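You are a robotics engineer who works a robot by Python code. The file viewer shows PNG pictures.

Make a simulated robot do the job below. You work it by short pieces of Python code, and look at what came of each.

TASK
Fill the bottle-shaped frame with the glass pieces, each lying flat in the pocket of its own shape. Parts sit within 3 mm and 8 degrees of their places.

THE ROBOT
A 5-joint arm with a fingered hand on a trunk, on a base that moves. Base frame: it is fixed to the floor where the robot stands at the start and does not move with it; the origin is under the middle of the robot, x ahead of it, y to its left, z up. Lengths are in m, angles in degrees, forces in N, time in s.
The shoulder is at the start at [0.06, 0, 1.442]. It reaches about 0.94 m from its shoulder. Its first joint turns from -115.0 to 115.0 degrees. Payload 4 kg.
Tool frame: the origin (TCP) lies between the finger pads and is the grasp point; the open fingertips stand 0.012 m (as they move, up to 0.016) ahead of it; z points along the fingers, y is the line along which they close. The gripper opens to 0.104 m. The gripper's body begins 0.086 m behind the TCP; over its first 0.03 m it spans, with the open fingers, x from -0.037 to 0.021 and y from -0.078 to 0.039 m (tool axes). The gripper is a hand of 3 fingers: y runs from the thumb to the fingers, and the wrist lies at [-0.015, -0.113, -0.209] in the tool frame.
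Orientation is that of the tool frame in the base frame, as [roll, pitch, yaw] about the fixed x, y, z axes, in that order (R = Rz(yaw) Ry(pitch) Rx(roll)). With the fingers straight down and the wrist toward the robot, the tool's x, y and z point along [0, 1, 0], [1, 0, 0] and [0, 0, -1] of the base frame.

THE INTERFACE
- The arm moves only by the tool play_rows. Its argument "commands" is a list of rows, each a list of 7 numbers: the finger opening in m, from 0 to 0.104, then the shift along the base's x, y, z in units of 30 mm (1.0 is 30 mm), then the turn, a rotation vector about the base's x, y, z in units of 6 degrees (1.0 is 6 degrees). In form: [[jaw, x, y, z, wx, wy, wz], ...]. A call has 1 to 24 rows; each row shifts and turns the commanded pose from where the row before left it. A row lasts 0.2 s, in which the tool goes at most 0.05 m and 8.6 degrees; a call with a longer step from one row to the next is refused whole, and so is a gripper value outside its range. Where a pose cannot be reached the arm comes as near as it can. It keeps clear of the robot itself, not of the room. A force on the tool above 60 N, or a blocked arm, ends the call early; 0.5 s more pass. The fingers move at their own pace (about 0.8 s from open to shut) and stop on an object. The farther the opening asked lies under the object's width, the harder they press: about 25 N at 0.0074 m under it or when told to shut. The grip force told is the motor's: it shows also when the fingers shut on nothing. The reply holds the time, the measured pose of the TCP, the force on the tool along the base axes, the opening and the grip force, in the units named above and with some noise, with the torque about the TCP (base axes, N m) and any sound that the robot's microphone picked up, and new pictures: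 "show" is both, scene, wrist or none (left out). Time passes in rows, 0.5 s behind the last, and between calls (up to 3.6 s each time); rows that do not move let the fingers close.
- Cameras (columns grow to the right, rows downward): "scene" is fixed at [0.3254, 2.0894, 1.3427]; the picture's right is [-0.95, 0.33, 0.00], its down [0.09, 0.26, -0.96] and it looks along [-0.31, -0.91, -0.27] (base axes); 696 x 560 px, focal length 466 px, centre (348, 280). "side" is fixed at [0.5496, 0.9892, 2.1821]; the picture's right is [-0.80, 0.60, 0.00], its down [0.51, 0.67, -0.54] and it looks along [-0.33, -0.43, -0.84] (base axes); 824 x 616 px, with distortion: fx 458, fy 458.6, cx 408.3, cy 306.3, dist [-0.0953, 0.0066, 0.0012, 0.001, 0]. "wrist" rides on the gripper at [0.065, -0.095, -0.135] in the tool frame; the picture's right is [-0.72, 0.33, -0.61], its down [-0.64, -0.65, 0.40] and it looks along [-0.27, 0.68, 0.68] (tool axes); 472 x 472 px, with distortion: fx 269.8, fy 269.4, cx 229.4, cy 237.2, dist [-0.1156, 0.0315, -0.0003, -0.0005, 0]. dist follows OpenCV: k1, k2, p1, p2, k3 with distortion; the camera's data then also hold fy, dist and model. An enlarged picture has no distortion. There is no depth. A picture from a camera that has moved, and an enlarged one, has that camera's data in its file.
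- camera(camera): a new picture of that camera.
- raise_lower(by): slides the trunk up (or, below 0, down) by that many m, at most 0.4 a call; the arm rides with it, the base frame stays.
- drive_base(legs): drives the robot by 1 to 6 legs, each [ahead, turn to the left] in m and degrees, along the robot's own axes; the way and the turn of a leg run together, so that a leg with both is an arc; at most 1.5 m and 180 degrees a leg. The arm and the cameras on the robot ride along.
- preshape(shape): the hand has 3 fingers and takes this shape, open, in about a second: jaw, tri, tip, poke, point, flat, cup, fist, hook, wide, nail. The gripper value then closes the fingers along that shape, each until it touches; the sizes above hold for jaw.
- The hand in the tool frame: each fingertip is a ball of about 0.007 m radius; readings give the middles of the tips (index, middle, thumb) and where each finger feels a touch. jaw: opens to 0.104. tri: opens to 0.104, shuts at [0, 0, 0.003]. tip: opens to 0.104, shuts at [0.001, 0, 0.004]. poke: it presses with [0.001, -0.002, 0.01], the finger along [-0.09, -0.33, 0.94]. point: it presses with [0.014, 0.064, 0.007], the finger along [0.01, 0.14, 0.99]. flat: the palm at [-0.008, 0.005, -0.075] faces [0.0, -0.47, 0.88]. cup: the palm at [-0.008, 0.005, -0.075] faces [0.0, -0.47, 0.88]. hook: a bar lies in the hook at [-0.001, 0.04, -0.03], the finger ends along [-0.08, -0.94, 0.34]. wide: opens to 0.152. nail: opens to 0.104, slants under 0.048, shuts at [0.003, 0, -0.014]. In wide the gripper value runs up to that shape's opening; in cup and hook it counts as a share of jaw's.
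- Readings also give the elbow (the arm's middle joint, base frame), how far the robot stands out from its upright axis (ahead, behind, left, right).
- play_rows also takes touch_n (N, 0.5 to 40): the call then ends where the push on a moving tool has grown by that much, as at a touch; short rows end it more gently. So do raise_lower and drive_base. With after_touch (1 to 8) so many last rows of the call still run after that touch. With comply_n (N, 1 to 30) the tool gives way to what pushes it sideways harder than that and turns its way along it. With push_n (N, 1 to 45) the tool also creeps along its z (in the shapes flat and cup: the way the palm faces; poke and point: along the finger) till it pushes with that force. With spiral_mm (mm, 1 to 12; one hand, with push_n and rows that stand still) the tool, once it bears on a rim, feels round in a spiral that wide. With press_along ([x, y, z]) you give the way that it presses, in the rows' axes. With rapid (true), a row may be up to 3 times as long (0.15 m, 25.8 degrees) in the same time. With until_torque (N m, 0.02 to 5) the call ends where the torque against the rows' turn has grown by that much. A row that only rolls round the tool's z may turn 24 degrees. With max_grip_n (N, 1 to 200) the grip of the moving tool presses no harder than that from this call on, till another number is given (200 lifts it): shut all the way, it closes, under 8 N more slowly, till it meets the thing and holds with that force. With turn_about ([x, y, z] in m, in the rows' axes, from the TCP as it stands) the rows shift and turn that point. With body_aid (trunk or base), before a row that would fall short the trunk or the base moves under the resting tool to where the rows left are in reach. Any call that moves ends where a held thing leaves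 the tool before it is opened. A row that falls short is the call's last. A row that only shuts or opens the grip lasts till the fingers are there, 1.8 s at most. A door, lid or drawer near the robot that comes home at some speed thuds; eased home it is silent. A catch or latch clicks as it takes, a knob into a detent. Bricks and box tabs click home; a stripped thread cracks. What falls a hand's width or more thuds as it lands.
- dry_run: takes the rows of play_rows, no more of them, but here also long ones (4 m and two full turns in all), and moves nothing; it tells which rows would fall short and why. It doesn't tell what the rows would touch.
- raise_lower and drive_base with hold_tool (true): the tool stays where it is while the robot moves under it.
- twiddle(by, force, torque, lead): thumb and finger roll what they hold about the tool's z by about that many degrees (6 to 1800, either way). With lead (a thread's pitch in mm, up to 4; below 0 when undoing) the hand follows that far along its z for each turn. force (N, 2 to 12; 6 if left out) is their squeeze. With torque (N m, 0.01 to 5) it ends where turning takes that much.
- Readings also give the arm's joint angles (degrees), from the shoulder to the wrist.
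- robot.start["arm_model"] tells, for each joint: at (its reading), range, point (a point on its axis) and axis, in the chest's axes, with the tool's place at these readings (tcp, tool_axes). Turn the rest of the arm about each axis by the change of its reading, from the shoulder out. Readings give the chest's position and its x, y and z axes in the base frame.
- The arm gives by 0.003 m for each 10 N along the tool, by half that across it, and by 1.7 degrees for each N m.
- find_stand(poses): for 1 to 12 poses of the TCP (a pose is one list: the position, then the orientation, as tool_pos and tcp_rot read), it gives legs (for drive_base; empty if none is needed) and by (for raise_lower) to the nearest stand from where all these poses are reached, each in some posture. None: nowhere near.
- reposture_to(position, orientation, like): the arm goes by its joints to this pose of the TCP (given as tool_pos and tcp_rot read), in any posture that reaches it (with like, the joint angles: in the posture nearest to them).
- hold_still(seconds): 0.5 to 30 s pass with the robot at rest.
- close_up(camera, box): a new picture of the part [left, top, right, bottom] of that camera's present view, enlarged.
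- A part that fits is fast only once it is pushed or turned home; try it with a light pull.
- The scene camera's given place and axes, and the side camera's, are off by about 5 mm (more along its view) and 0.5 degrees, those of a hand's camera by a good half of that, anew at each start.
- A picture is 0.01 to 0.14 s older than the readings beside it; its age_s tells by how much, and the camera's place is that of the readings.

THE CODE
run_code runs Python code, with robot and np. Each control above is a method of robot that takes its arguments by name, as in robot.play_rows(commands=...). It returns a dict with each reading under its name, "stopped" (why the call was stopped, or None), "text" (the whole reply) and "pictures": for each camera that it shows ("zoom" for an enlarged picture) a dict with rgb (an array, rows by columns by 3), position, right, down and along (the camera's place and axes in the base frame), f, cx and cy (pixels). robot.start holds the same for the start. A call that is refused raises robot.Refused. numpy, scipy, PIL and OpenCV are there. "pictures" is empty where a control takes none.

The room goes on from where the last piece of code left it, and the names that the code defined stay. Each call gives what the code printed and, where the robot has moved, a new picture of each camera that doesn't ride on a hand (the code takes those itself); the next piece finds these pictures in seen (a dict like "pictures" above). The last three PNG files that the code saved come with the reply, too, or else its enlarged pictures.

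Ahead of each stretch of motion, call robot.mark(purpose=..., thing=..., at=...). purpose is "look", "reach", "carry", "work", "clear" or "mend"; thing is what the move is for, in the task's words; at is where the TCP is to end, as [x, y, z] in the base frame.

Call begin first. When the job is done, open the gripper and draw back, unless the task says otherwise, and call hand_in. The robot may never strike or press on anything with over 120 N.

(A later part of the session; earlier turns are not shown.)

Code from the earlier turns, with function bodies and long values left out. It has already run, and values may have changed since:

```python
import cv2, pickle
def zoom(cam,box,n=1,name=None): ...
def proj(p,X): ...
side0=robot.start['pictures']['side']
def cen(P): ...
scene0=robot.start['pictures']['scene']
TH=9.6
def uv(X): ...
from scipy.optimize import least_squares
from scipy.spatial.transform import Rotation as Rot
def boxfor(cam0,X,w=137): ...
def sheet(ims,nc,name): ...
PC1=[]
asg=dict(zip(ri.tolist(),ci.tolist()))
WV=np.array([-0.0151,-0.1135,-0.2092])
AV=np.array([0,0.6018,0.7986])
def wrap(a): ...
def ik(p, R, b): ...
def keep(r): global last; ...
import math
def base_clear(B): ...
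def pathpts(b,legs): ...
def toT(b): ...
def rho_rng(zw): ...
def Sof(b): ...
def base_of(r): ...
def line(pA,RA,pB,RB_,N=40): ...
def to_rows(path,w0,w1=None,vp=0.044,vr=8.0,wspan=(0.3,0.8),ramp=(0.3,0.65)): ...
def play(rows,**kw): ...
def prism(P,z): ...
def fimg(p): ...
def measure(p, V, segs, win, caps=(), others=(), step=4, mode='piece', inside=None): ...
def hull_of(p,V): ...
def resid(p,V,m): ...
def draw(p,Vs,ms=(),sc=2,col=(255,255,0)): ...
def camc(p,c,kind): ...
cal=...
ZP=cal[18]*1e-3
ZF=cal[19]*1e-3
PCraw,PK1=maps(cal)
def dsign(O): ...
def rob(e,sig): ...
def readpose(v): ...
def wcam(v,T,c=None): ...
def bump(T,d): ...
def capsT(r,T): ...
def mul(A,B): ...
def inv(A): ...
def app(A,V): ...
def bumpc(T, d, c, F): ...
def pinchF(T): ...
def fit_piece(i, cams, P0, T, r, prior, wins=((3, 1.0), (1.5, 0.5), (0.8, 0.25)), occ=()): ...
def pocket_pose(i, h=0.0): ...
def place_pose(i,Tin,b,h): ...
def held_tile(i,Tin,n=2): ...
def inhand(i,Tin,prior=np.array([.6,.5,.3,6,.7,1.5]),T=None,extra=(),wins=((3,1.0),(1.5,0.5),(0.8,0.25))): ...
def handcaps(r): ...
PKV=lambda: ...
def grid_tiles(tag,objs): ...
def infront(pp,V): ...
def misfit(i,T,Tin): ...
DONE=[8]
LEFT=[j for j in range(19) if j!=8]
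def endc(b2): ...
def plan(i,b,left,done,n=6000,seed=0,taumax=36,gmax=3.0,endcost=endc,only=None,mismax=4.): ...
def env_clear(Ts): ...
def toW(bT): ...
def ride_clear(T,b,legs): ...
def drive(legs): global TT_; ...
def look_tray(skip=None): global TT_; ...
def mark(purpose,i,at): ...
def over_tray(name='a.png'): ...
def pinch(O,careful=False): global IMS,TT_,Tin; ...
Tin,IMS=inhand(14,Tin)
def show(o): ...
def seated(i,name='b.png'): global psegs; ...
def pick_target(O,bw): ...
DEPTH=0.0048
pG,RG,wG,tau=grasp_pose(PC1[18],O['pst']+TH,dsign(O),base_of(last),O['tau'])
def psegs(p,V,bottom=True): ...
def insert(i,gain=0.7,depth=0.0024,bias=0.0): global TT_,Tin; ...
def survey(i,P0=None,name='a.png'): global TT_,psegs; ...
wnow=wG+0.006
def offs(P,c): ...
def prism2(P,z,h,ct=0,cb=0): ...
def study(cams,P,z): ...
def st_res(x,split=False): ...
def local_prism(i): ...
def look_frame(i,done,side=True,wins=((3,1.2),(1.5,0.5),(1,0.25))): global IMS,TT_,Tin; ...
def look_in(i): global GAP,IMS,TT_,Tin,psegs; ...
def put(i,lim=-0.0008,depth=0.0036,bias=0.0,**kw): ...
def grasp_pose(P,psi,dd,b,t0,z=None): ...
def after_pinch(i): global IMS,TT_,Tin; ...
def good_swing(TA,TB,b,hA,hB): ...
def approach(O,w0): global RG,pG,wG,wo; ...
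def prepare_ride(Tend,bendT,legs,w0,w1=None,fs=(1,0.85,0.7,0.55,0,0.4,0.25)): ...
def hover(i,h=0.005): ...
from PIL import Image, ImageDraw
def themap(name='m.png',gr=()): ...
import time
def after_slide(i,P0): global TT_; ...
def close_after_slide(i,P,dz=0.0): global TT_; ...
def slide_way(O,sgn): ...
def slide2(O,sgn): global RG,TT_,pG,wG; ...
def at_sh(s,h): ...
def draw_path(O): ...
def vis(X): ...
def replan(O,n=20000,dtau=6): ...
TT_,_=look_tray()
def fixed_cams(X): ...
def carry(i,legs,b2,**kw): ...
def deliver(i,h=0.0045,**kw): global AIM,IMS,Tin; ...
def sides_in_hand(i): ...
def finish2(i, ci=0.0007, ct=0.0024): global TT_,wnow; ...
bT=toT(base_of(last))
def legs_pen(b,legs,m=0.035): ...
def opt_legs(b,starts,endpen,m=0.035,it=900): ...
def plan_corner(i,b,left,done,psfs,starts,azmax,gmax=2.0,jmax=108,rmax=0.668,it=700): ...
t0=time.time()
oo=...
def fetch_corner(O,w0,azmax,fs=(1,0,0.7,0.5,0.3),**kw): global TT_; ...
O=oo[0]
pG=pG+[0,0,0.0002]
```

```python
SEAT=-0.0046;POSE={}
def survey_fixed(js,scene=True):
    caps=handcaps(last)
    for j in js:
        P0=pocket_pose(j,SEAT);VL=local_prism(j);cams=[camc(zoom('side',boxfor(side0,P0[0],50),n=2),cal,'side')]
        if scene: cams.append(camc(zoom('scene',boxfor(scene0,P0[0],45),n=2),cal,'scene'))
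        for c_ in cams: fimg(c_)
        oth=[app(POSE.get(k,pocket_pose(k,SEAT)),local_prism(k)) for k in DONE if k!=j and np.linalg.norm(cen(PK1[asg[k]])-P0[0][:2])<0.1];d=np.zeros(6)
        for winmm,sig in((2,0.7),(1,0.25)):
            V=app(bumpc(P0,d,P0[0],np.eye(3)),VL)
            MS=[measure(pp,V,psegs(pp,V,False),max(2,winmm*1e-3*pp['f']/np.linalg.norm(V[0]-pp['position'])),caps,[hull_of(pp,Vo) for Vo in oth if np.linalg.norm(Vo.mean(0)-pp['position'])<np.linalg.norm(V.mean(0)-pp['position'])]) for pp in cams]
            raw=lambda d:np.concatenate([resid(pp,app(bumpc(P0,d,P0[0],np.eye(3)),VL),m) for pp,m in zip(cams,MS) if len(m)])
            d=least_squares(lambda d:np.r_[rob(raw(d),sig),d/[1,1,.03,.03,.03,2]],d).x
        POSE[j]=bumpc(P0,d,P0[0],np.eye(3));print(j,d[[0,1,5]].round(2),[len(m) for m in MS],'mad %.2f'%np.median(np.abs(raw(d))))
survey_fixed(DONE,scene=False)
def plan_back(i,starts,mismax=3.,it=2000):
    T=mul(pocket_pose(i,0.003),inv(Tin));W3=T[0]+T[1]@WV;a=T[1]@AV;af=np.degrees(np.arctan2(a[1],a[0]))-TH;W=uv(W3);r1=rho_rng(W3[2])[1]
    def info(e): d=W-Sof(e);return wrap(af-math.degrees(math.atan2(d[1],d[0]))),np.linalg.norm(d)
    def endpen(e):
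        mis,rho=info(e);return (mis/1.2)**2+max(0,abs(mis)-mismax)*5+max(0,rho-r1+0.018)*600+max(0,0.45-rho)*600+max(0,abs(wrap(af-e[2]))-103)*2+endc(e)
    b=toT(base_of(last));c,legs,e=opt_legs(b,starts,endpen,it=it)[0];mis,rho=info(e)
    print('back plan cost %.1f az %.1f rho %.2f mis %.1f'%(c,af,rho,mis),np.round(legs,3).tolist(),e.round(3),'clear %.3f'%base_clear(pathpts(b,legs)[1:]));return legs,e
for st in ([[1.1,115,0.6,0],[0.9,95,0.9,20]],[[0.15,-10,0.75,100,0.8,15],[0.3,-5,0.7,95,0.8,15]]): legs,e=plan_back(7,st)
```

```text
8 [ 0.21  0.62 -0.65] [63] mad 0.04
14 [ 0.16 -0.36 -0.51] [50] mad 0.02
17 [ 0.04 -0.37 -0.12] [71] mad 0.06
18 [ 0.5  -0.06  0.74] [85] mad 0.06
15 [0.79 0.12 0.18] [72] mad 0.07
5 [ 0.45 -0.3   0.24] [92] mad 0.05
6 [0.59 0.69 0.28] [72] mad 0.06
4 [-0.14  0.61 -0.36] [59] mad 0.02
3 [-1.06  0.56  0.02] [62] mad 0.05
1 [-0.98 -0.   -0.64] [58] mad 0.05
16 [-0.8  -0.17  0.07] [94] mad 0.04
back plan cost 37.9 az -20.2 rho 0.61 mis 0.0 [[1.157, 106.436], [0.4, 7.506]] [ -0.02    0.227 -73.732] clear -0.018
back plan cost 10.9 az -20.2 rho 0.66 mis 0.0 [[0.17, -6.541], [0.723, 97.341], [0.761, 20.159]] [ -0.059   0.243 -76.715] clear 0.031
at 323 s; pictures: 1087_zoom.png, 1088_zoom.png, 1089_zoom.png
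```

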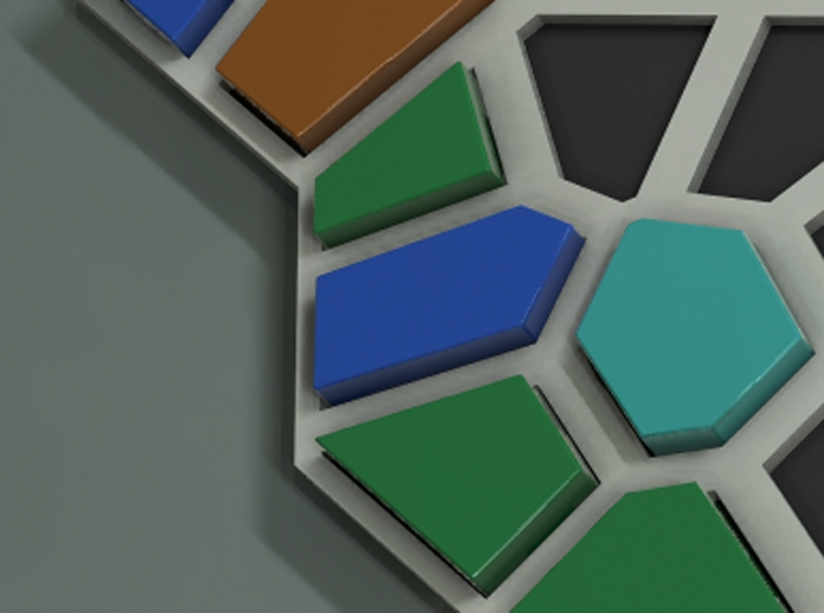

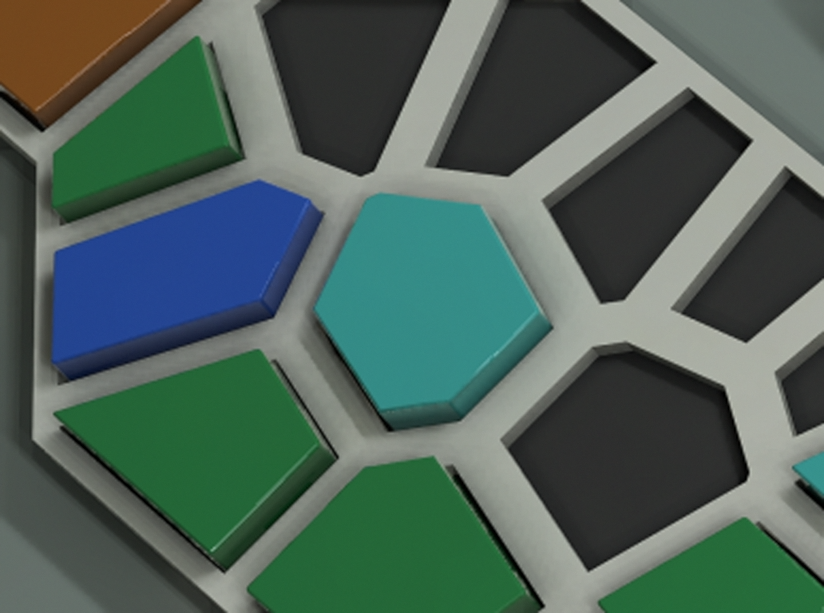

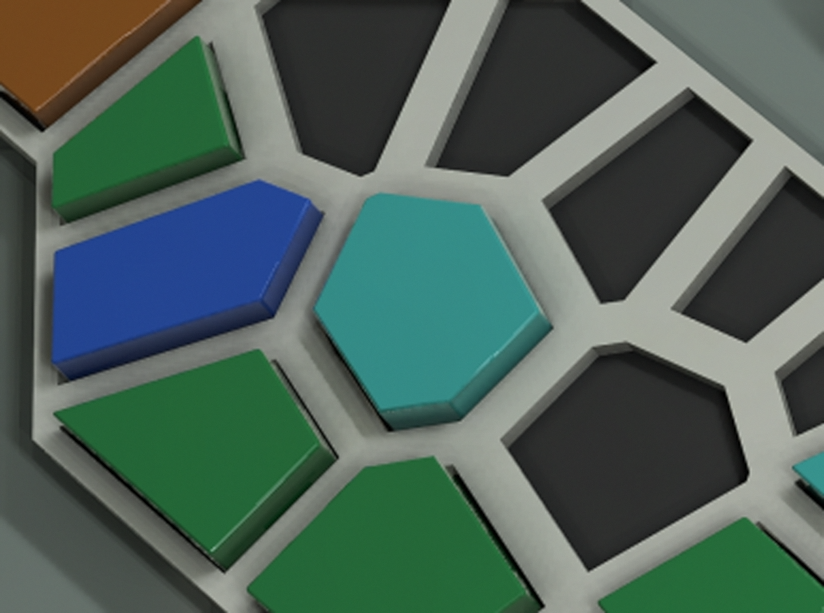

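```python
def locate_frame(i=None,wins=((3,1.2),(1.5,0.5),(1,0.25)),prior=(2,2,2,.15,.15,.15),use=('pocket','piece')):
    pk={j:V for j,V in PKV().items() if j not in [asg[k] for k in DONE]};pc={}
    for k in DONE:
        V=app(POSE[k],local_prism(k));V[len(V)//2:,2]=ZF;pc[k]=V
    items=[('pocket',j,V) for j,V in pk.items() if 'pocket' in use]+[('piece',k,V) for k,V in pc.items() if 'piece' in use]
    v,TV=grid_tiles('f',{n:x[2] for n,x in enumerate(items)});r=TV[0]['r'];T0=readpose(TV[0]);d=np.zeros(6)
    for z in TV: fimg(z)
    for winmm,sig in wins:
        T=bump(T0,d);caps=capsT(r,T);MS=[];hv=[app(mul(T,Tin),local_prism(i))] if i is not None else [];cnt={'pocket':0,'piece':0}
        for z in TV:
            pp=wcam(z,T);mm=[];VV=[];n0=0
            for mode,j,V in items:
                dist=np.linalg.norm(V.mean(0)-pp['position'])
                if dist>0.36 or not infront(pp,V): continue
                q=proj(pp,V)
                if (q.max(0)<0).any() or (q.min(0)>472).any(): continue
                cand=[Vo for k,Vo in pc.items() if not(mode=='piece' and k==j) and np.linalg.norm(Vo.mean(0)-V.mean(0))<0.1]+hv
                oth=[hull_of(pp,Vo) for Vo in cand if infront(pp,Vo)]
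                n=len(V)//2;segs=psegs(pp,V,False) if mode=='piece' else [(k,(k+1)%n) for k in range(n)]
                m=measure(pp,V,segs,max(2,winmm*1e-3*pp['f']/dist),caps,oth,mode=mode,inside=proj(pp,V[:n].mean(0))[0] if mode!='piece' else None,step=6)
                if len(m): m[:,:2]+=n0;mm.append(m);VV.append(V);n0+=len(V);cnt[mode]+=len(m)
            if mm: MS.append((z,np.vstack(VV),np.vstack(mm)))
        def raw(d): T=bump(T0,d);return np.concatenate([resid(wcam(z,T),V,m) for z,V,m in MS])
        s=least_squares(lambda d:np.r_[rob(raw(d),sig),d/prior],d,max_nfev=20);d=s.x
    e=raw(d);sd=np.sqrt(np.diag(np.linalg.inv(s.jac.T@s.jac)))
    print('locateF',d.round(2),'sd',sd.round(2),cnt,'med %.2f mad %.2f'%(np.median(e),np.median(np.abs(e))),'out %.2f'%(np.abs(e)>0.5).mean())
    return bump(T0,d)
def deliver_corner(i,legs,e,h=0.0055,**kw):
    global Tin,IMS,AIM
    Tp,tl=place_pose(i,Tin,toW(e),0.006);mark('carry',i,Tp[0]);prepare_ride(Tp,e,legs,0.0)
    while legs:
        bx,wl=ride_clear(TT_,base_of(last),legs[:1]);assert bx>0.025 and wl>0.05,(bx,wl)
        r=drive(legs[:1]);assert not r['stopped'],r['stopped'];legs=legs[1:]
        if legs: legs,e=plan_back(i,[np.ravel(legs)],**kw);assert base_clear(pathpts(toT(base_of(last)),legs)[1:])>0.018
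    try: look_frame(i,DONE,side=False,wins=((4,1.5),(2,0.6),(1,0.25)))
    except Exception as ex: print('no frame in view',ex);Tin,IMS=inhand(i,Tin)
    hover(i,h);AIM=TT_;return look_frame(i,DONE)
g_,low=deliver_corner(7,legs,e)
for use in(('pocket',),('piece',),('pocket','piece')):
    T=locate_frame(7,use=use);print(((T[0]-TT_[0])*1e3).round(2))
```

```text
ride f 1 z 0.878 box 0.07 wall 0.22
   q min [-92.  63.  47.  23.  -6.] max [-56.  72.  50.  30.  -6.] box 0.540 wall 0.376 every row is in reach
t 326.0 [-0.0913, 0.7425, 0.8803] [-179.8, 3.6, -26.5] F [0.2, 0.4, -1.1] w 0.0414 g 7.7 tips [0.0001, 0.0262, 0.0046] [0.0005, -0.029, 0.0031] q [-56.6, 63.6, 0.0, 50.1, 0.0, 29.3, -6.1] chest [   0.3623    1.4091 -178.0744    1.0822] 
   read-aim [ 1.09 -0.41  2.3 ] [ 0.08 -0.16  0.15]
t 327.7 [-0.3294, 0.8033, 0.8785] [-179.9, 3.7, -33.0] F [0.5, 0.5, -0.7] w 0.0414 g 8.3 tips [0.0001, 0.0262, 0.0046] [0.0005, -0.029, 0.0031] q [-56.6, 63.6, 0.0, 50.3, 0.0, 29.1, -6.2] chest [  0.196    1.4129 175.4229   1.081 ] 
   landed [  0.429   1.36  165.823] error [ 3. -1.] 0.0 clear 0.032
back plan cost 8.9 az -20.2 rho 0.66 mis 0.0 [[0.745, 97.081], [0.753, 22.39]] [ -0.061   0.242 285.294] clear 0.031
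t 332.7 [0.3668, 0.494, 0.8779] [-179.8, 3.8, 61.9] F [0.7, -0.9, -0.1] w 0.041 g 8.8 tips [0.0001, 0.0262, 0.0046] [0.0005, -0.029, 0.0031] q [-56.6, 63.7, 0.0, 50.2, 0.0, 29.2, -6.2] chest [ -0.2865   0.9658 -89.7078   1.0819] 
   landed [ -0.121   1.    -99.308] error [-7. 11.] -2.2 clear 0.089
back plan cost 4.1 az -20.2 rho 0.66 mis 0.1 [[0.768, 27.28]] [ -0.064   0.242 -72.028] clear 0.096
t 337.0 [0.6931, 0.0825, 0.8784] [-179.8, 3.7, 88.5] F [0.4, -0.5, -1.2] w 0.0404 g 8.3 tips [0.0001, 0.0262, 0.0046] [0.001, -0.0282, 0.0037] q [-56.6, 63.7, 0.0, 50.1, 0.0, 29.2, -6.2] chest [ -0.1033   0.2109 -62.9737   1.0805] 
   landed [ -0.067   0.225 -72.574] error [ -3. -17.] -0.5 clear 0.099
locate [-0.74  0.   -0.71 -0.15 -0.04  0.08] sd [0.18 0.1  0.24 0.07 0.12 0.03] n 536 med -0.04 mad 0.07 out 0.01
   true-aim [-0.34 -0.23 -0.4 ] [-0.15 -0.04  0.1 ]
piece [ 0.84 -0.14 -0.26  1.54 -0.39 -0.91] sd [0.12 0.15 0.14 0.29 0.41 0.4 ] n [50, 59, 56] med -0.03 mad 0.09 out 0.01
   off [ 8.1  39.38 64.33] rot [ 1.37 -0.37  3.38] gaps [  0.24  26.35  40.78  34.58 -10.31 -39.77] low 63.8
tilt 1.8 [-54.  69.  50.  24.  -6.]
   q min [-57.  64.  50.  24.  -6.] max [-54.  69.  51.  29.  -6.] box 0.093 wall 0.202 every row is in reach
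t 338.6 [0.6864, 0.0418, 0.8186] [-179.6, 3.6, 85.4] F [-0.3, 0.2, -0.3] w 0.0401 g 8.2 tips [0.0001, 0.0262, 0.0046] [-0.0011, -0.029, 0.0027] q [-53.6, 69.1, 0.0, 49.7, 0.0, 24.4, -6.0] chest [ -0.1032   0.2108 -62.9916   1.0805] 
   read-aim [ 1.55 -1.19 -0.31] [-0.15 -0.04  0.16]
locate [-0.19  0.01 -0.6  -0.12 -0.03  0.05] sd [0.08 0.09 0.17 0.07 0.13 0.05] n 435 med -0.03 mad 0.05 out 0.00
   true-aim [ 1.03 -0.71 -1.18] [-0.23 -0.07  0.15]
piece [ 0.05 -0.66  0.1  -0.53 -0.1   1.12] sd [0.12 0.16 0.18 0.52 0.43 0.4 ] n [52, 59, 34] med -0.00 mad 0.12 out 0.02
   off [ 1.27 -1.48  4.39] rot [ 1.01 -0.27  1.27] gaps [ 1.9   1.03  0.05 -1.05 -0.59  1.94] low 4.1
locateF [-0.19  0.01 -0.6  -0.12 -0.03  0.05] sd [0.08 0.09 0.17 0.07 0.13 0.05] {'pocket': 435, 'piece': 0} med -0.03 mad 0.05 out 0.00
[-0.  0.  0.]
locateF [-0.08  0.03 -0.66 -0.04  0.05  0.01] sd [0.18 0.07 0.27 0.11 0.11 0.07] {'pocket': 0, 'piece': 384} med -0.02 mad 0.11 out 0.03
[ 0.11  0.02 -0.05]
locateF [-0.18  0.03 -0.54 -0.09  0.    0.03] sd [0.06 0.05 0.08 0.04 0.08 0.03] {'pocket': 436, 'piece': 378} med -0.03 mad 0.07 out 0.03
[0.02 0.02 0.06]
at 339 s; pictures: scene, side, a.png
```

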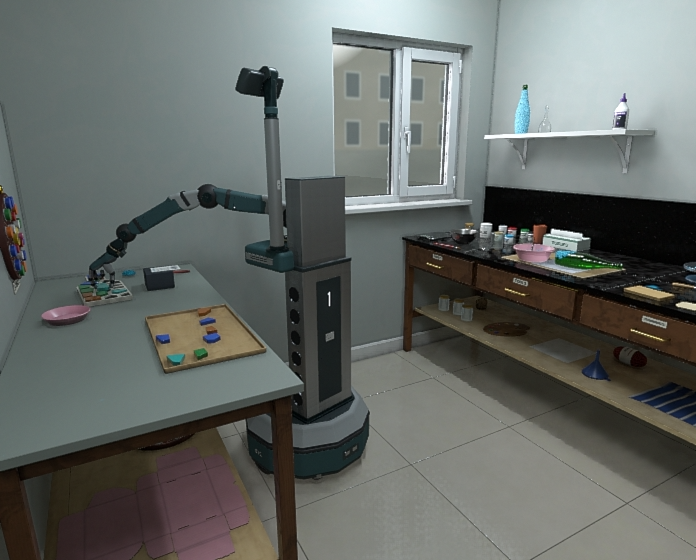

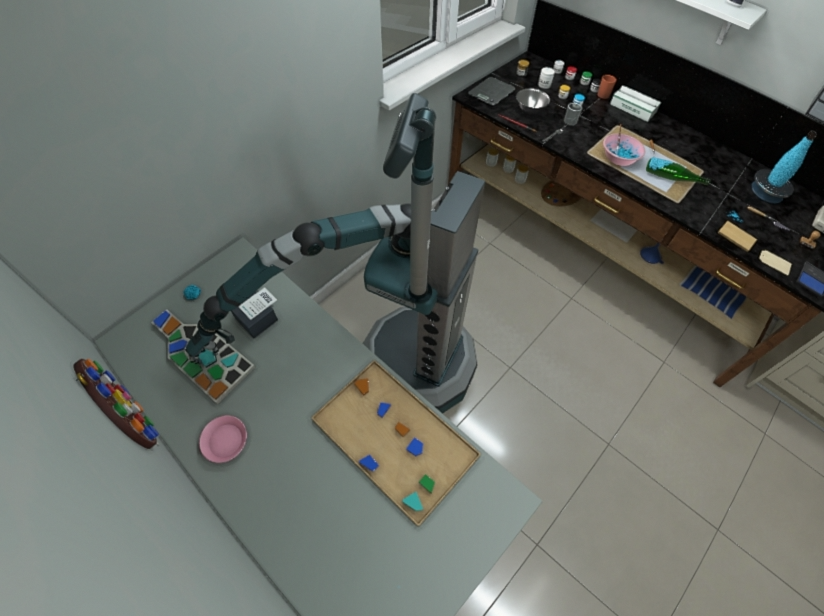

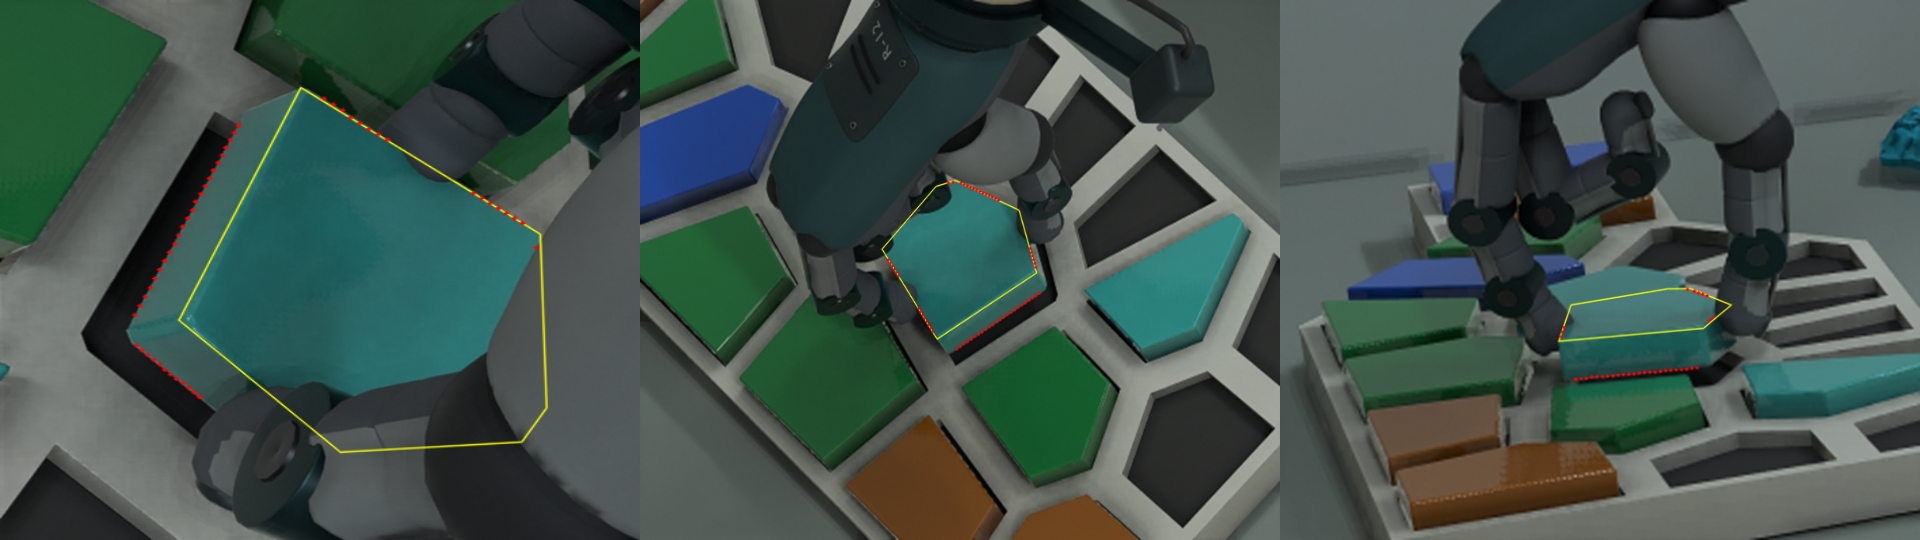

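```python
def look_frame(i,done,side=True,wins=((3,1.2),(1.5,0.5),(1,0.25))):
    global TT_,Tin,IMS
    T=locate_frame(i,wins=wins);print('   true-aim',((T[0]-TT_[0])*1e3).round(2),np.degrees(Rot.from_matrix(T[1]@TT_[1].T).as_rotvec()).round(2))
    TT_=T
    Tin,IMS=inhand(i,Tin,T=T,extra=fixed_cams(T[0]),wins=((2,0.7),(1,0.3),(0.8,0.25)),prior=np.array([.4,.4,.4,3,.6,1.2]))
    sheet([cv2.resize(x,(640,540)) for x in IMS],3,'a.png')
    return misfit(i,T,Tin)
def look_in(i):
    global TT_,Tin,IMS,psegs,GAP
    T=locate_frame(i);TT_=T
    z=held_tile(i,Tin);fimg(z);cams=[wcam(z,T)]+fixed_cams(T[0])
    ps=psegs;psegs=lambda p,V,bottom=True:ps(p,V,False)
    try: P,MS=fit_piece(i,cams,mul(T,Tin),T,last,np.array([.4,.3,.3,2,.6,.8]),wins=((2,0.7),(0.8,0.25)))
    finally: psegs=ps
    V=app(P,local_prism(i));n=len(V)//2;IMS=[draw(pp,[V[:n]],[m],sc=1) for pp,m in zip(cams,MS)];Tin=mul(inv(T),P);GAP,low=misfit(i,T,Tin)
    return V[n:,2].max()-ZF
def put2(i,depth=0.0027,bias=0.0,**kw):
    hi=insert(i,depth=depth,bias=bias);print('highest corner %.1f gap %.2f'%(hi*1e3,GAP*1e3),last.get('touch'));sheet([cv2.resize(x,(640,540)) for x in IMS],3,'a.png')
    if hi<-0.0013 or hi<-0.0008 and GAP>0 or hi<0.0 and GAP>0.0004:
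        finish2(i,**kw);POSE[i]=pocket_pose(i,SEAT)
    else: print('NOT RELEASED')
put2(7,depth=0.0028)
```

```text
insert [-0.71  1.06 -7.9 ] [ 1.06  0.07 -1.27] tilt 2.1
t 340.3 [0.6845, 0.0446, 0.8115] [-179.4, 2.5, 83.9] F [0.1, -0.4, -0.4] w 0.0406 g 8.5 tips [0.0001, 0.0262, 0.0046] [-0.0004, -0.0277, 0.0035] q [-53.6, 69.6, 0.0, 49.8, 0.0, 24.2, -4.1] chest [ -0.1032   0.2107 -62.9993   1.0805] 
locateF [-0.15 -0.58 -0.74 -0.07  0.06  0.04] sd [0.06 0.05 0.08 0.05 0.09 0.04] {'pocket': 378, 'piece': 346} med -0.03 mad 0.07 out 0.04
piece [ 0.09  0.02  0.07  1.53 -0.09 -0.5 ] sd [0.14 0.26 0.24 0.51 0.45 0.45] n [16, 32, 30] med -0.04 mad 0.06 out 0.01
   off [-0.43  0.83 -2.86] rot [ 3.66 -0.38 -0.68] gaps [0.39 0.83 1.56 1.72 1.01 0.02] low -4.4
highest corner -0.7 gap 0.02 [[0.0001, 0.0227, 0.0041], None, [0.0007, -0.0233, 0.0031]]
NOT RELEASED
at 340 s; pictures: scene, side, a.png
```

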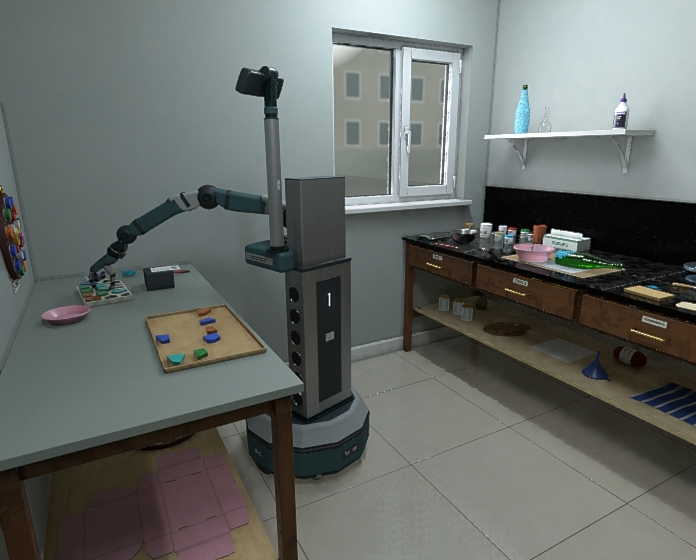

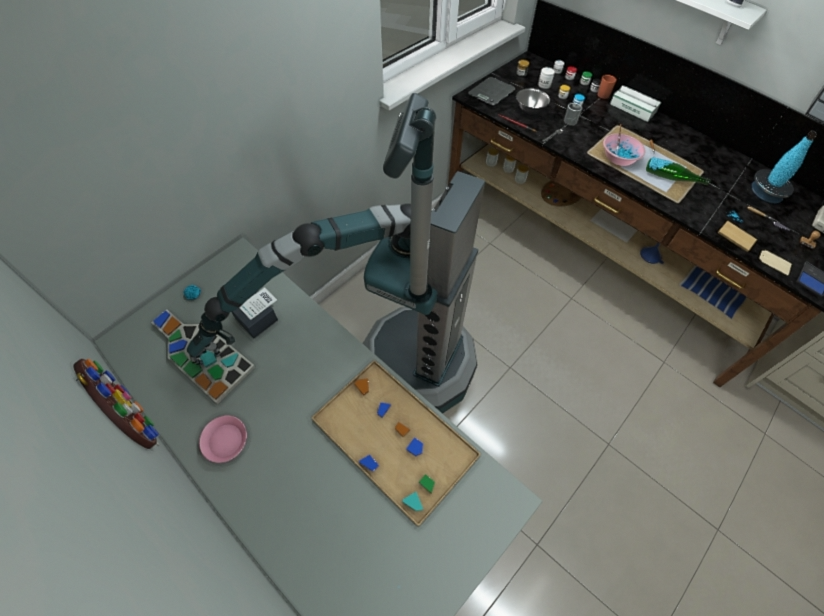

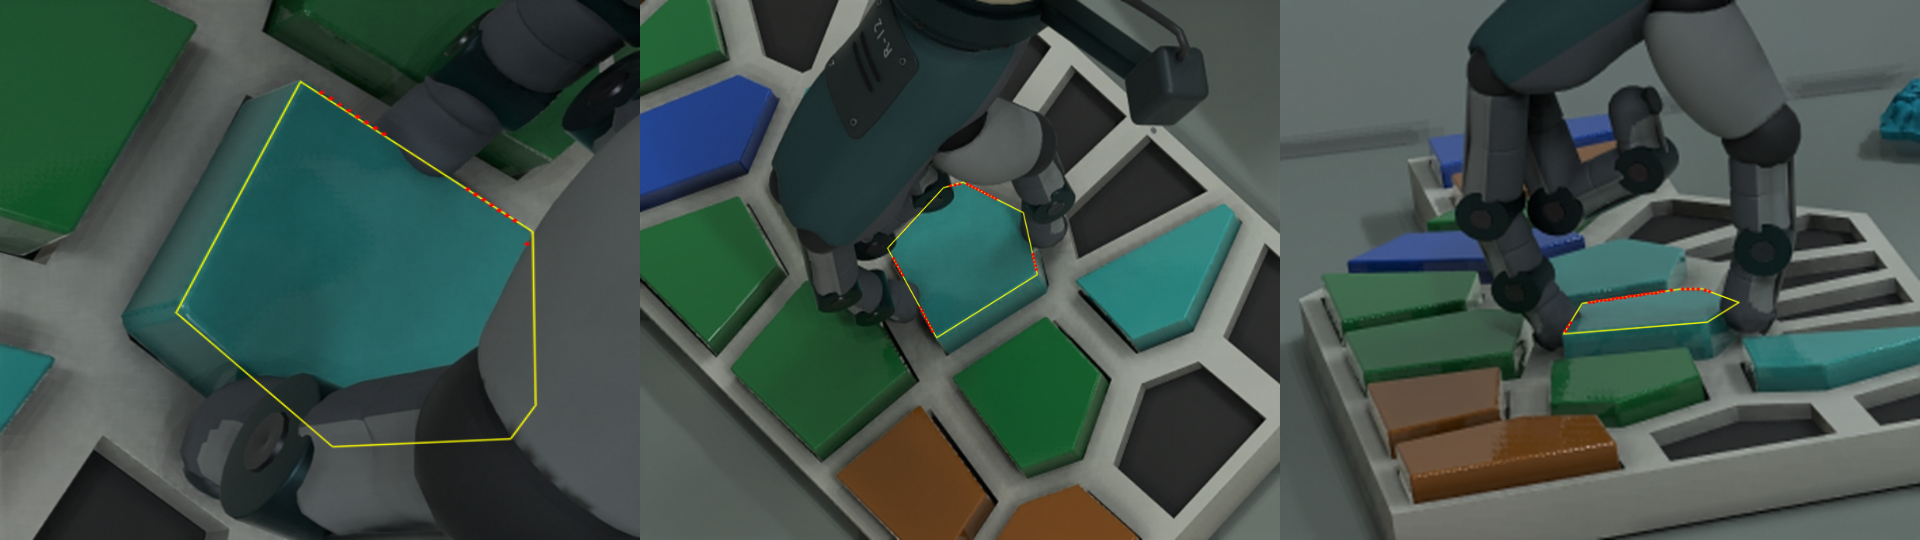

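```python
d=np.array([0.0003,-0.0011,-0.0002])
r=play([[0.0,*map(float,d/0.03),0,0,0],[0.0,0,0,0,0,0,0]],touch_n=3);TT_=(TT_[0]+d,TT_[1])
hi=look_in(7);print('highest corner %.1f gap %.2f'%(hi*1e3,GAP*1e3));sheet([cv2.resize(x,(640,540)) for x in IMS],3,'a.png')
z=held_tile(7,Tin);pp=wcam(z,TT_);V=app(mul(TT_,Tin),local_prism(7))
im=draw(pp,[prism(PK1[asg[7]],ZF)[:6]],sc=2);Image.fromarray(im).save('b.png')
```

```text
t 340.9 [0.6844, 0.0428, 0.811] [-179.4, 2.5, 83.9] F [-0.4, -0.6, 0.2] w 0.0405 g 7.8 tips [0.0001, 0.0262, 0.0046] [-0.0004, -0.0277, 0.0035] q [-53.6, 69.7, 0.0, 49.8, 0.0, 24.1, -4.2] chest [ -0.1033   0.2108 -62.9916   1.0805] 
locateF [-0.07  0.13 -0.51 -0.08  0.06  0.03] sd [0.06 0.05 0.08 0.05 0.09 0.04] {'pocket': 374, 'piece': 344} med -0.02 mad 0.07 out 0.03
piece [ 0.03  0.05  0.07 -0.07 -0.03 -0.14] sd [0.14 0.26 0.23 0.47 0.44 0.44] n [16, 32, 34] med -0.00 mad 0.06 out 0.04
   off [-0.43  0.31 -2.94] rot [ 3.56 -0.42 -0.82] gaps [0.48 0.53 1.05 1.19 0.97 0.49] low -4.4
highest corner -0.8 gap 0.48
at 341 s; pictures: scene, side, a.png, b.png
```

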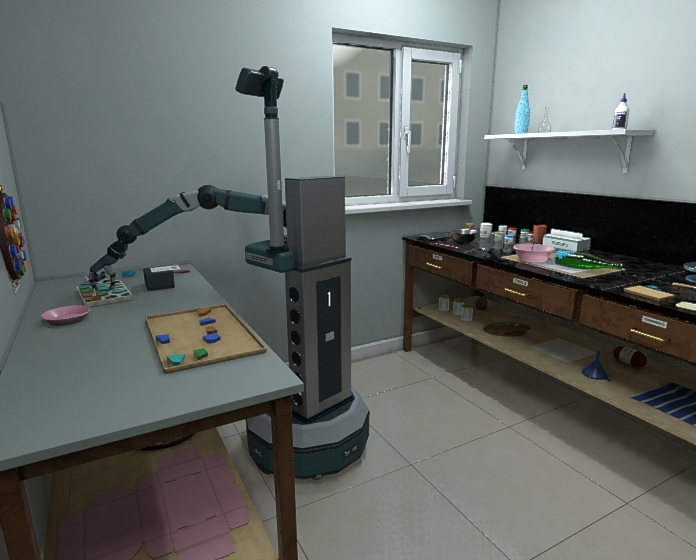

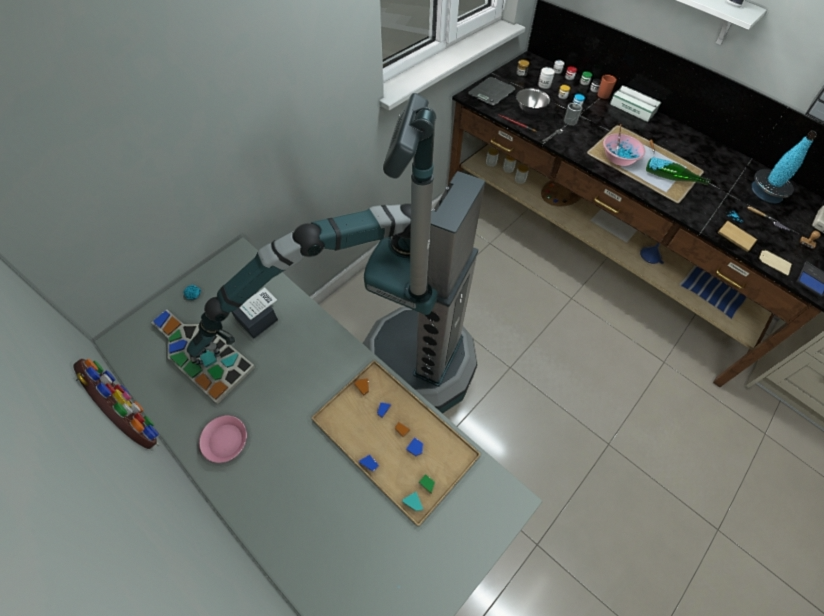

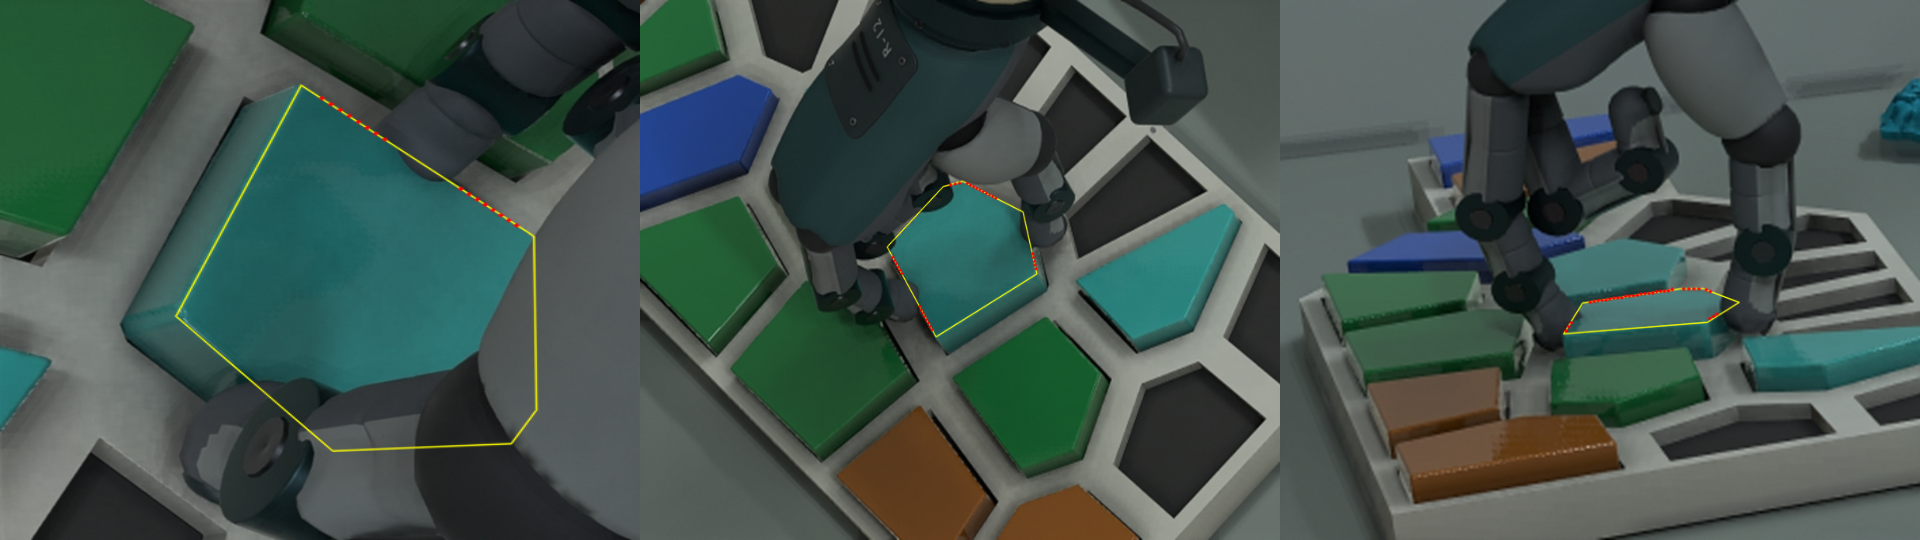

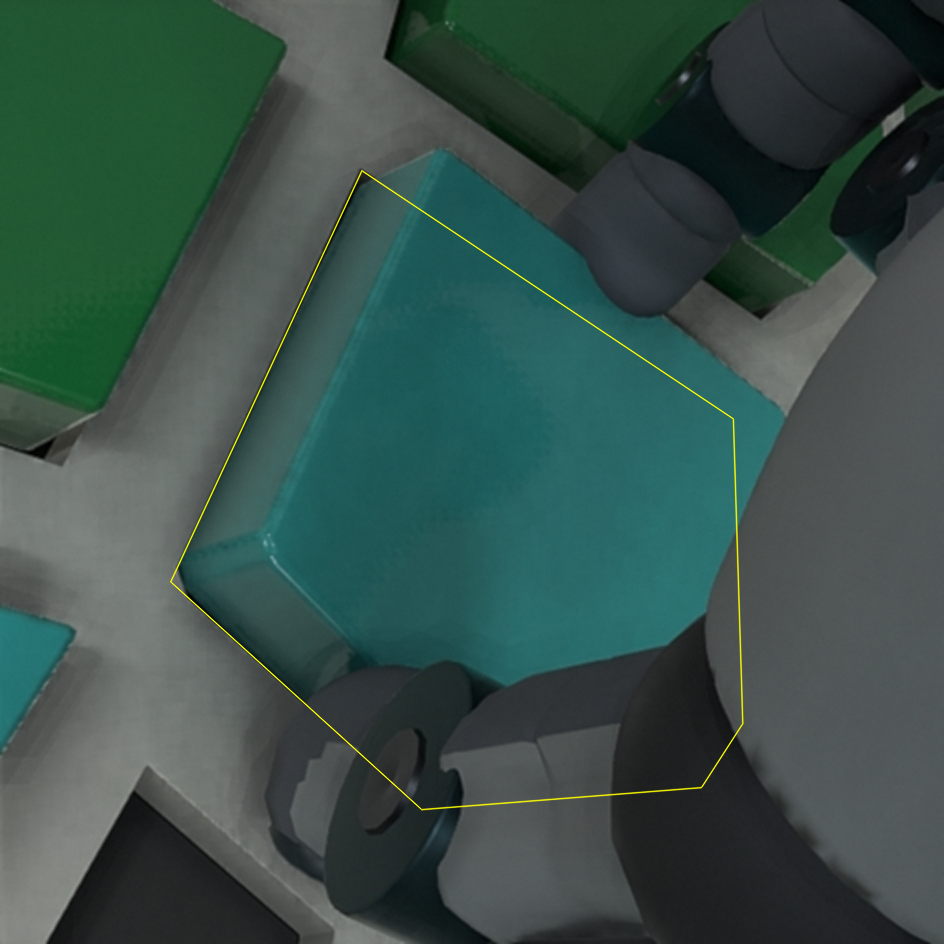

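```python
def finish2(i,ci=0.0007,ct=0.0024,dz=0.0):
    # open so that the index clears the piece by ci and the thumb by ct
    global TT_,wnow
    a,b_=sides_in_hand(i);w=a+b_+ci+ct;shift=(a+ci)-w/2;print('sides %.1f %.1f open %.1f shift %.1f'%(a*1e3,b_*1e3,w*1e3,shift*1e3))
    up=0.878-TT_[0][2];mark('clear',i,TT_[0]+[0,0,up]);sh=pinchF(TT_)[:,0]*shift;k=min(0.4,0.0008/max(abs(shift),1e-6))
    if dz: rows=[[0.0,0,0,float(dz/0.03),0,0,0],[w,*map(float,sh/0.03),0,0,0]]
    else: rows=([[0.0,*map(float,sh*k/0.03),0,0,0],[w,*map(float,sh*(1-k)/0.03),0,0,0]] if abs(shift)>0.002 else [[w,*map(float,sh/0.03),0,0,0]])
    rows+=[[w,0,0,0,0,0,0],[w,0,0,0.003/0.03,0,0,0]]
    p1=TT_[0]+sh+[0,0,0.003+dz];p2=p1+[0,0,up-0.003-dz]
    rows+=to_rows(line(p1,TT_[1],p2,TT_[1]),w,vp=0.035,ramp=(0.3,0.8))
    play(rows);TT_=(p2,TT_[1]);seated(i,'b.png');DONE.append(i);LEFT.remove(i);wnow=w;POSE[i]=pocket_pose(i,SEAT)
finish2(7,ci=0.001,dz=-0.0006)
P=survey(7,pocket_pose(7,-DEPTH),'a.png')
```

```text
sides 23.4 22.2 open 49.0 shift -0.1
t 343.5 [0.6857, 0.0426, 0.8778] [-179.3, 2.5, 83.9] F [0.6, 0.7, 0.6] w 0.0488 g 0.0 tips [-0.0003, 0.0315, 0.0039] [-0.0002, -0.032, 0.0026] q [-53.5, 63.2, 0.0, 51.0, 0.0, 29.3, -4.2] chest [ -0.1032   0.2108 -62.9916   1.0805] 
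seated? shift [-0.5  0.5  0.4] tilt [-0.9 -0.  -0.5] [65, 37]
locate [-0.54  0.07 -0.48 -0.14 -0.03  0.04] sd [0.2  0.13 0.22 0.08 0.13 0.04] n 399 med -0.03 mad 0.05 out 0.00
   off [-0.68  0.25 -4.51] rot [-0.22 -0.31 -0.38] gaps [0.25 0.38 0.92 1.34 1.43 0.63] low -4.6
underside heights [-4.6 -4.5 -4.3 -4.3 -4.2 -4.4] 
corners [[-21.0, 26.0], [-26.0, -1.0], [-12.0, -28.0], [-5.0, -30.0], [22.0, -20.0], [20.0, 25.0]] mad 0.07
at 344 s; pictures: scene, side, b.png, a.png
```

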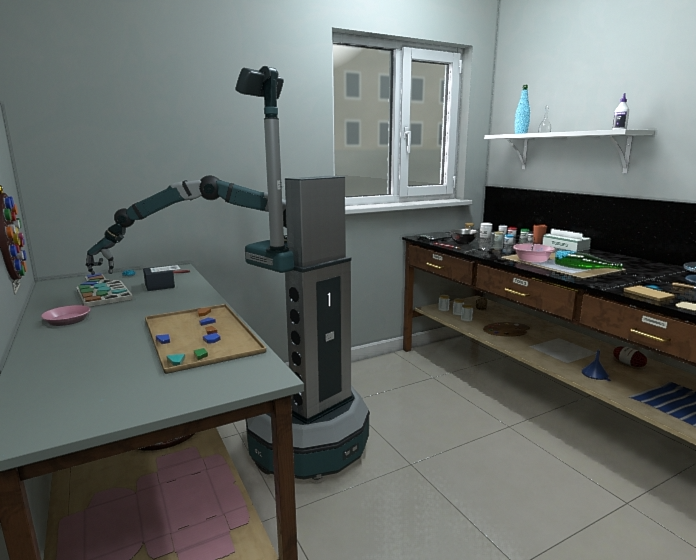

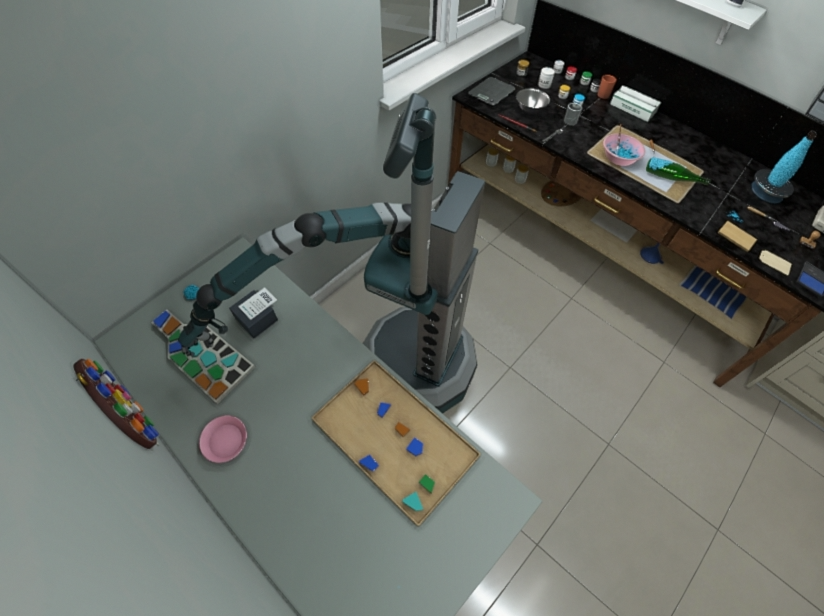

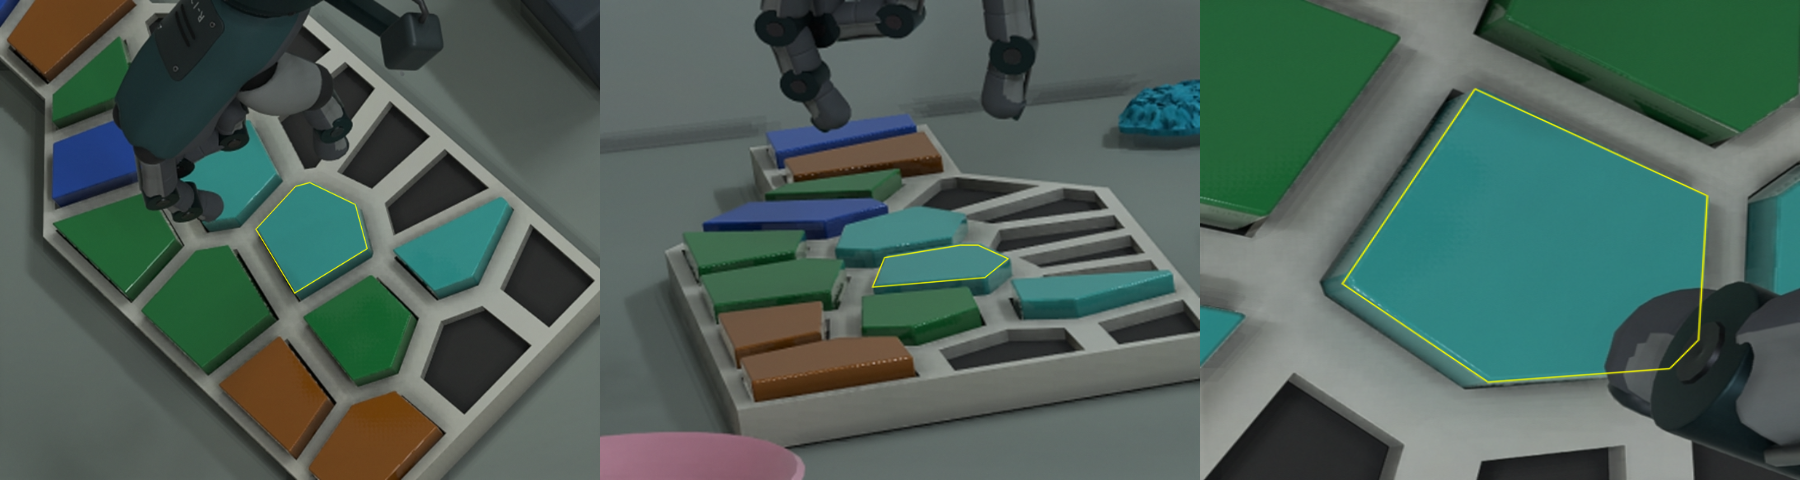

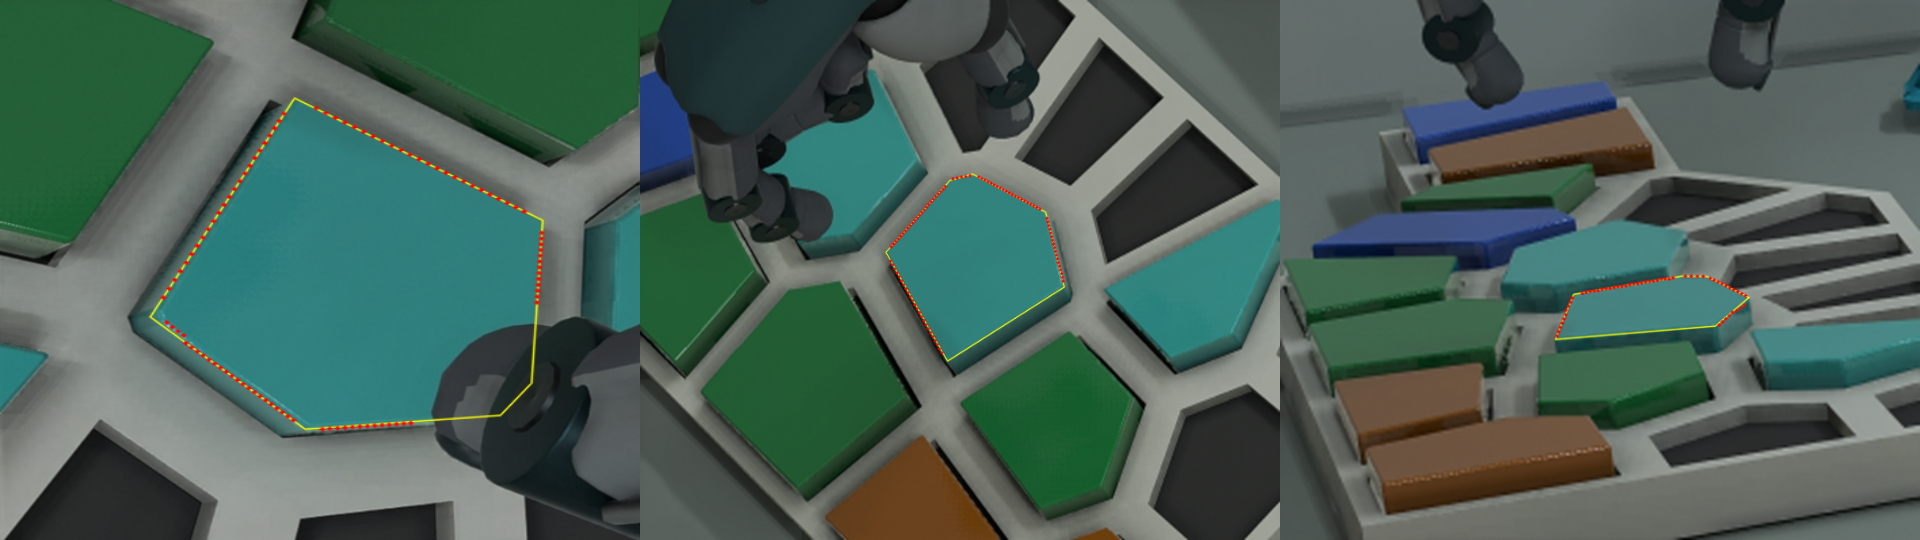

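```python
survey_fixed([7,18],scene=False)
bT=toT(base_of(last));oo=[]
for s in (1,2,3): oo+=plan(11,bT,LEFT,DONE,n=30000,seed=s,taumax=38,gmax=2.5)
oo.sort(key=lambda x:x['cost'])
def place_env(O):
    i=O['i'];bw=toW(O['b1']);p,R,w,tau=grasp_pose(PC1[i],O['pst']+TH,dsign(O),bw,O['tau']);Ti=mul(inv((p,R)),(np.r_[cen(PC1[i]),ZP],np.eye(3)))
    Tp,tl=place_pose(i,Ti,toW(O['b2']),-0.003);print('      pick q',ik(p,R,bw)[0].round(0),'place q',ik(*Tp,toW(O['b2']))[0].round(0),'tilt %.1f'%tl,'box/wall',np.round(env_clear([Tp]),3),np.round(env_clear([(p,R)]),3))
for x in oo[:6]: show(x);place_env(x)
themap(gr=[(11,oo[0]['g'])])
```

```text
7 [-0.59  0.13 -0.41] [94] mad 0.10
18 [ 0.81 -0.05  0.21] [83] mad 0.07
p11 cost 14.6 g 0.3(a9 off0 vm17 cl41) tau 31 flip 1 psf -78 az 40/-43 rho 0.54/0.54 mis -1.1 [[-0.24, 52.63], [0.26, 20.73]] [0.03 0.35 0.77] [] [0.03 0.35 0.77]
      room index/thumb [29.6 23.8]
      pick q [ -39.   56.   89.   82. -134.] place q [ 43.  55.  90. -12.  46.] tilt 0.5 box/wall [0.016 0.282] [0.553 0.405]
p11 cost 15.2 g 0.3(a9 off1 vm16 cl40) tau 34 flip 1 psf -78 az 42/-41 rho 0.56/0.52 mis -1.1 [[-0.42, 29.99], [0.39, 15.23]] [  0.03   0.35 -27.37] [] [  0.03   0.35 -27.37]
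      room index/thumb [30.6 24.8]
      pick q [ -70.   61.   80.   88. -131.] place q [ 13.  54.  93. -16.  49.] tilt 0.6 box/wall [0.011 0.283] [0.554 0.406]
p11 cost 15.9 g 0.7(a14 off2 vm14 cl38) tau 30 flip 1 psf -75 az 42/-42 rho 0.56/0.53 mis -1.4 [[-0.29, 74.89], [0.31, -19.02]] [  0.02   0.34 -16.72] [] [  0.02   0.34 -16.72]
      room index/thumb [30.6 27. ]
      pick q [ -59.   59.   83.   85. -136.] place q [ 24.  54.  91. -12.  45.] tilt 0.9 box/wall [0.015 0.284] [0.554 0.411]
p11 cost 16.1 g 0.7(a14 off2 vm18 cl42) tau 31 flip 1 psf -75 az 43/-41 rho 0.56/0.53 mis -1.5 [[-0.24, 71.0], [0.27, -11.15]] [  0.02   0.33 -12.74] [] [  0.02   0.33 -12.74]
      room index/thumb [26.6 22.9]
      pick q [ -56.   60.   81.   86. -135.] place q [ 27.  54.  93. -14.  46.] tilt 1.0 box/wall [0.017 0.28 ] [0.551 0.412]
p11 cost 16.2 g 0.3(a9 off1 vm18 cl42) tau 37 flip 1 psf -78 az 44/-39 rho 0.59/0.51 mis -1.6 [[-0.18, 63.0], [0.21, 2.14]] [ 0.01  0.31 -7.46] [] [ 0.01  0.31 -7.46]
      room index/thumb [28.6 22.8]
      pick q [ -52.   66.   71.   94. -128.] place q [ 31.  54.  97. -22.  53.] tilt 1.2 box/wall [0.007 0.282] [0.553 0.406]
p11 cost 16.3 g 0.3(a9 off1 vm18 cl42) tau 32 flip 1 psf -78 az 41/-43 rho 0.55/0.53 mis -2.1 [[-0.19, 4.04], [0.19, 81.0]] [ 0.02  0.32 12.44] [] [ 0.02  0.32 12.44]
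      room index/thumb [28.6 22.8]
      pick q [ -29.   59.   83.   85. -133.] place q [ 54.  55.  91. -15.  48.] tilt 1.6 box/wall [0.014 0.281] [0.552 0.405]
at 344 s; pictures: m.png
```

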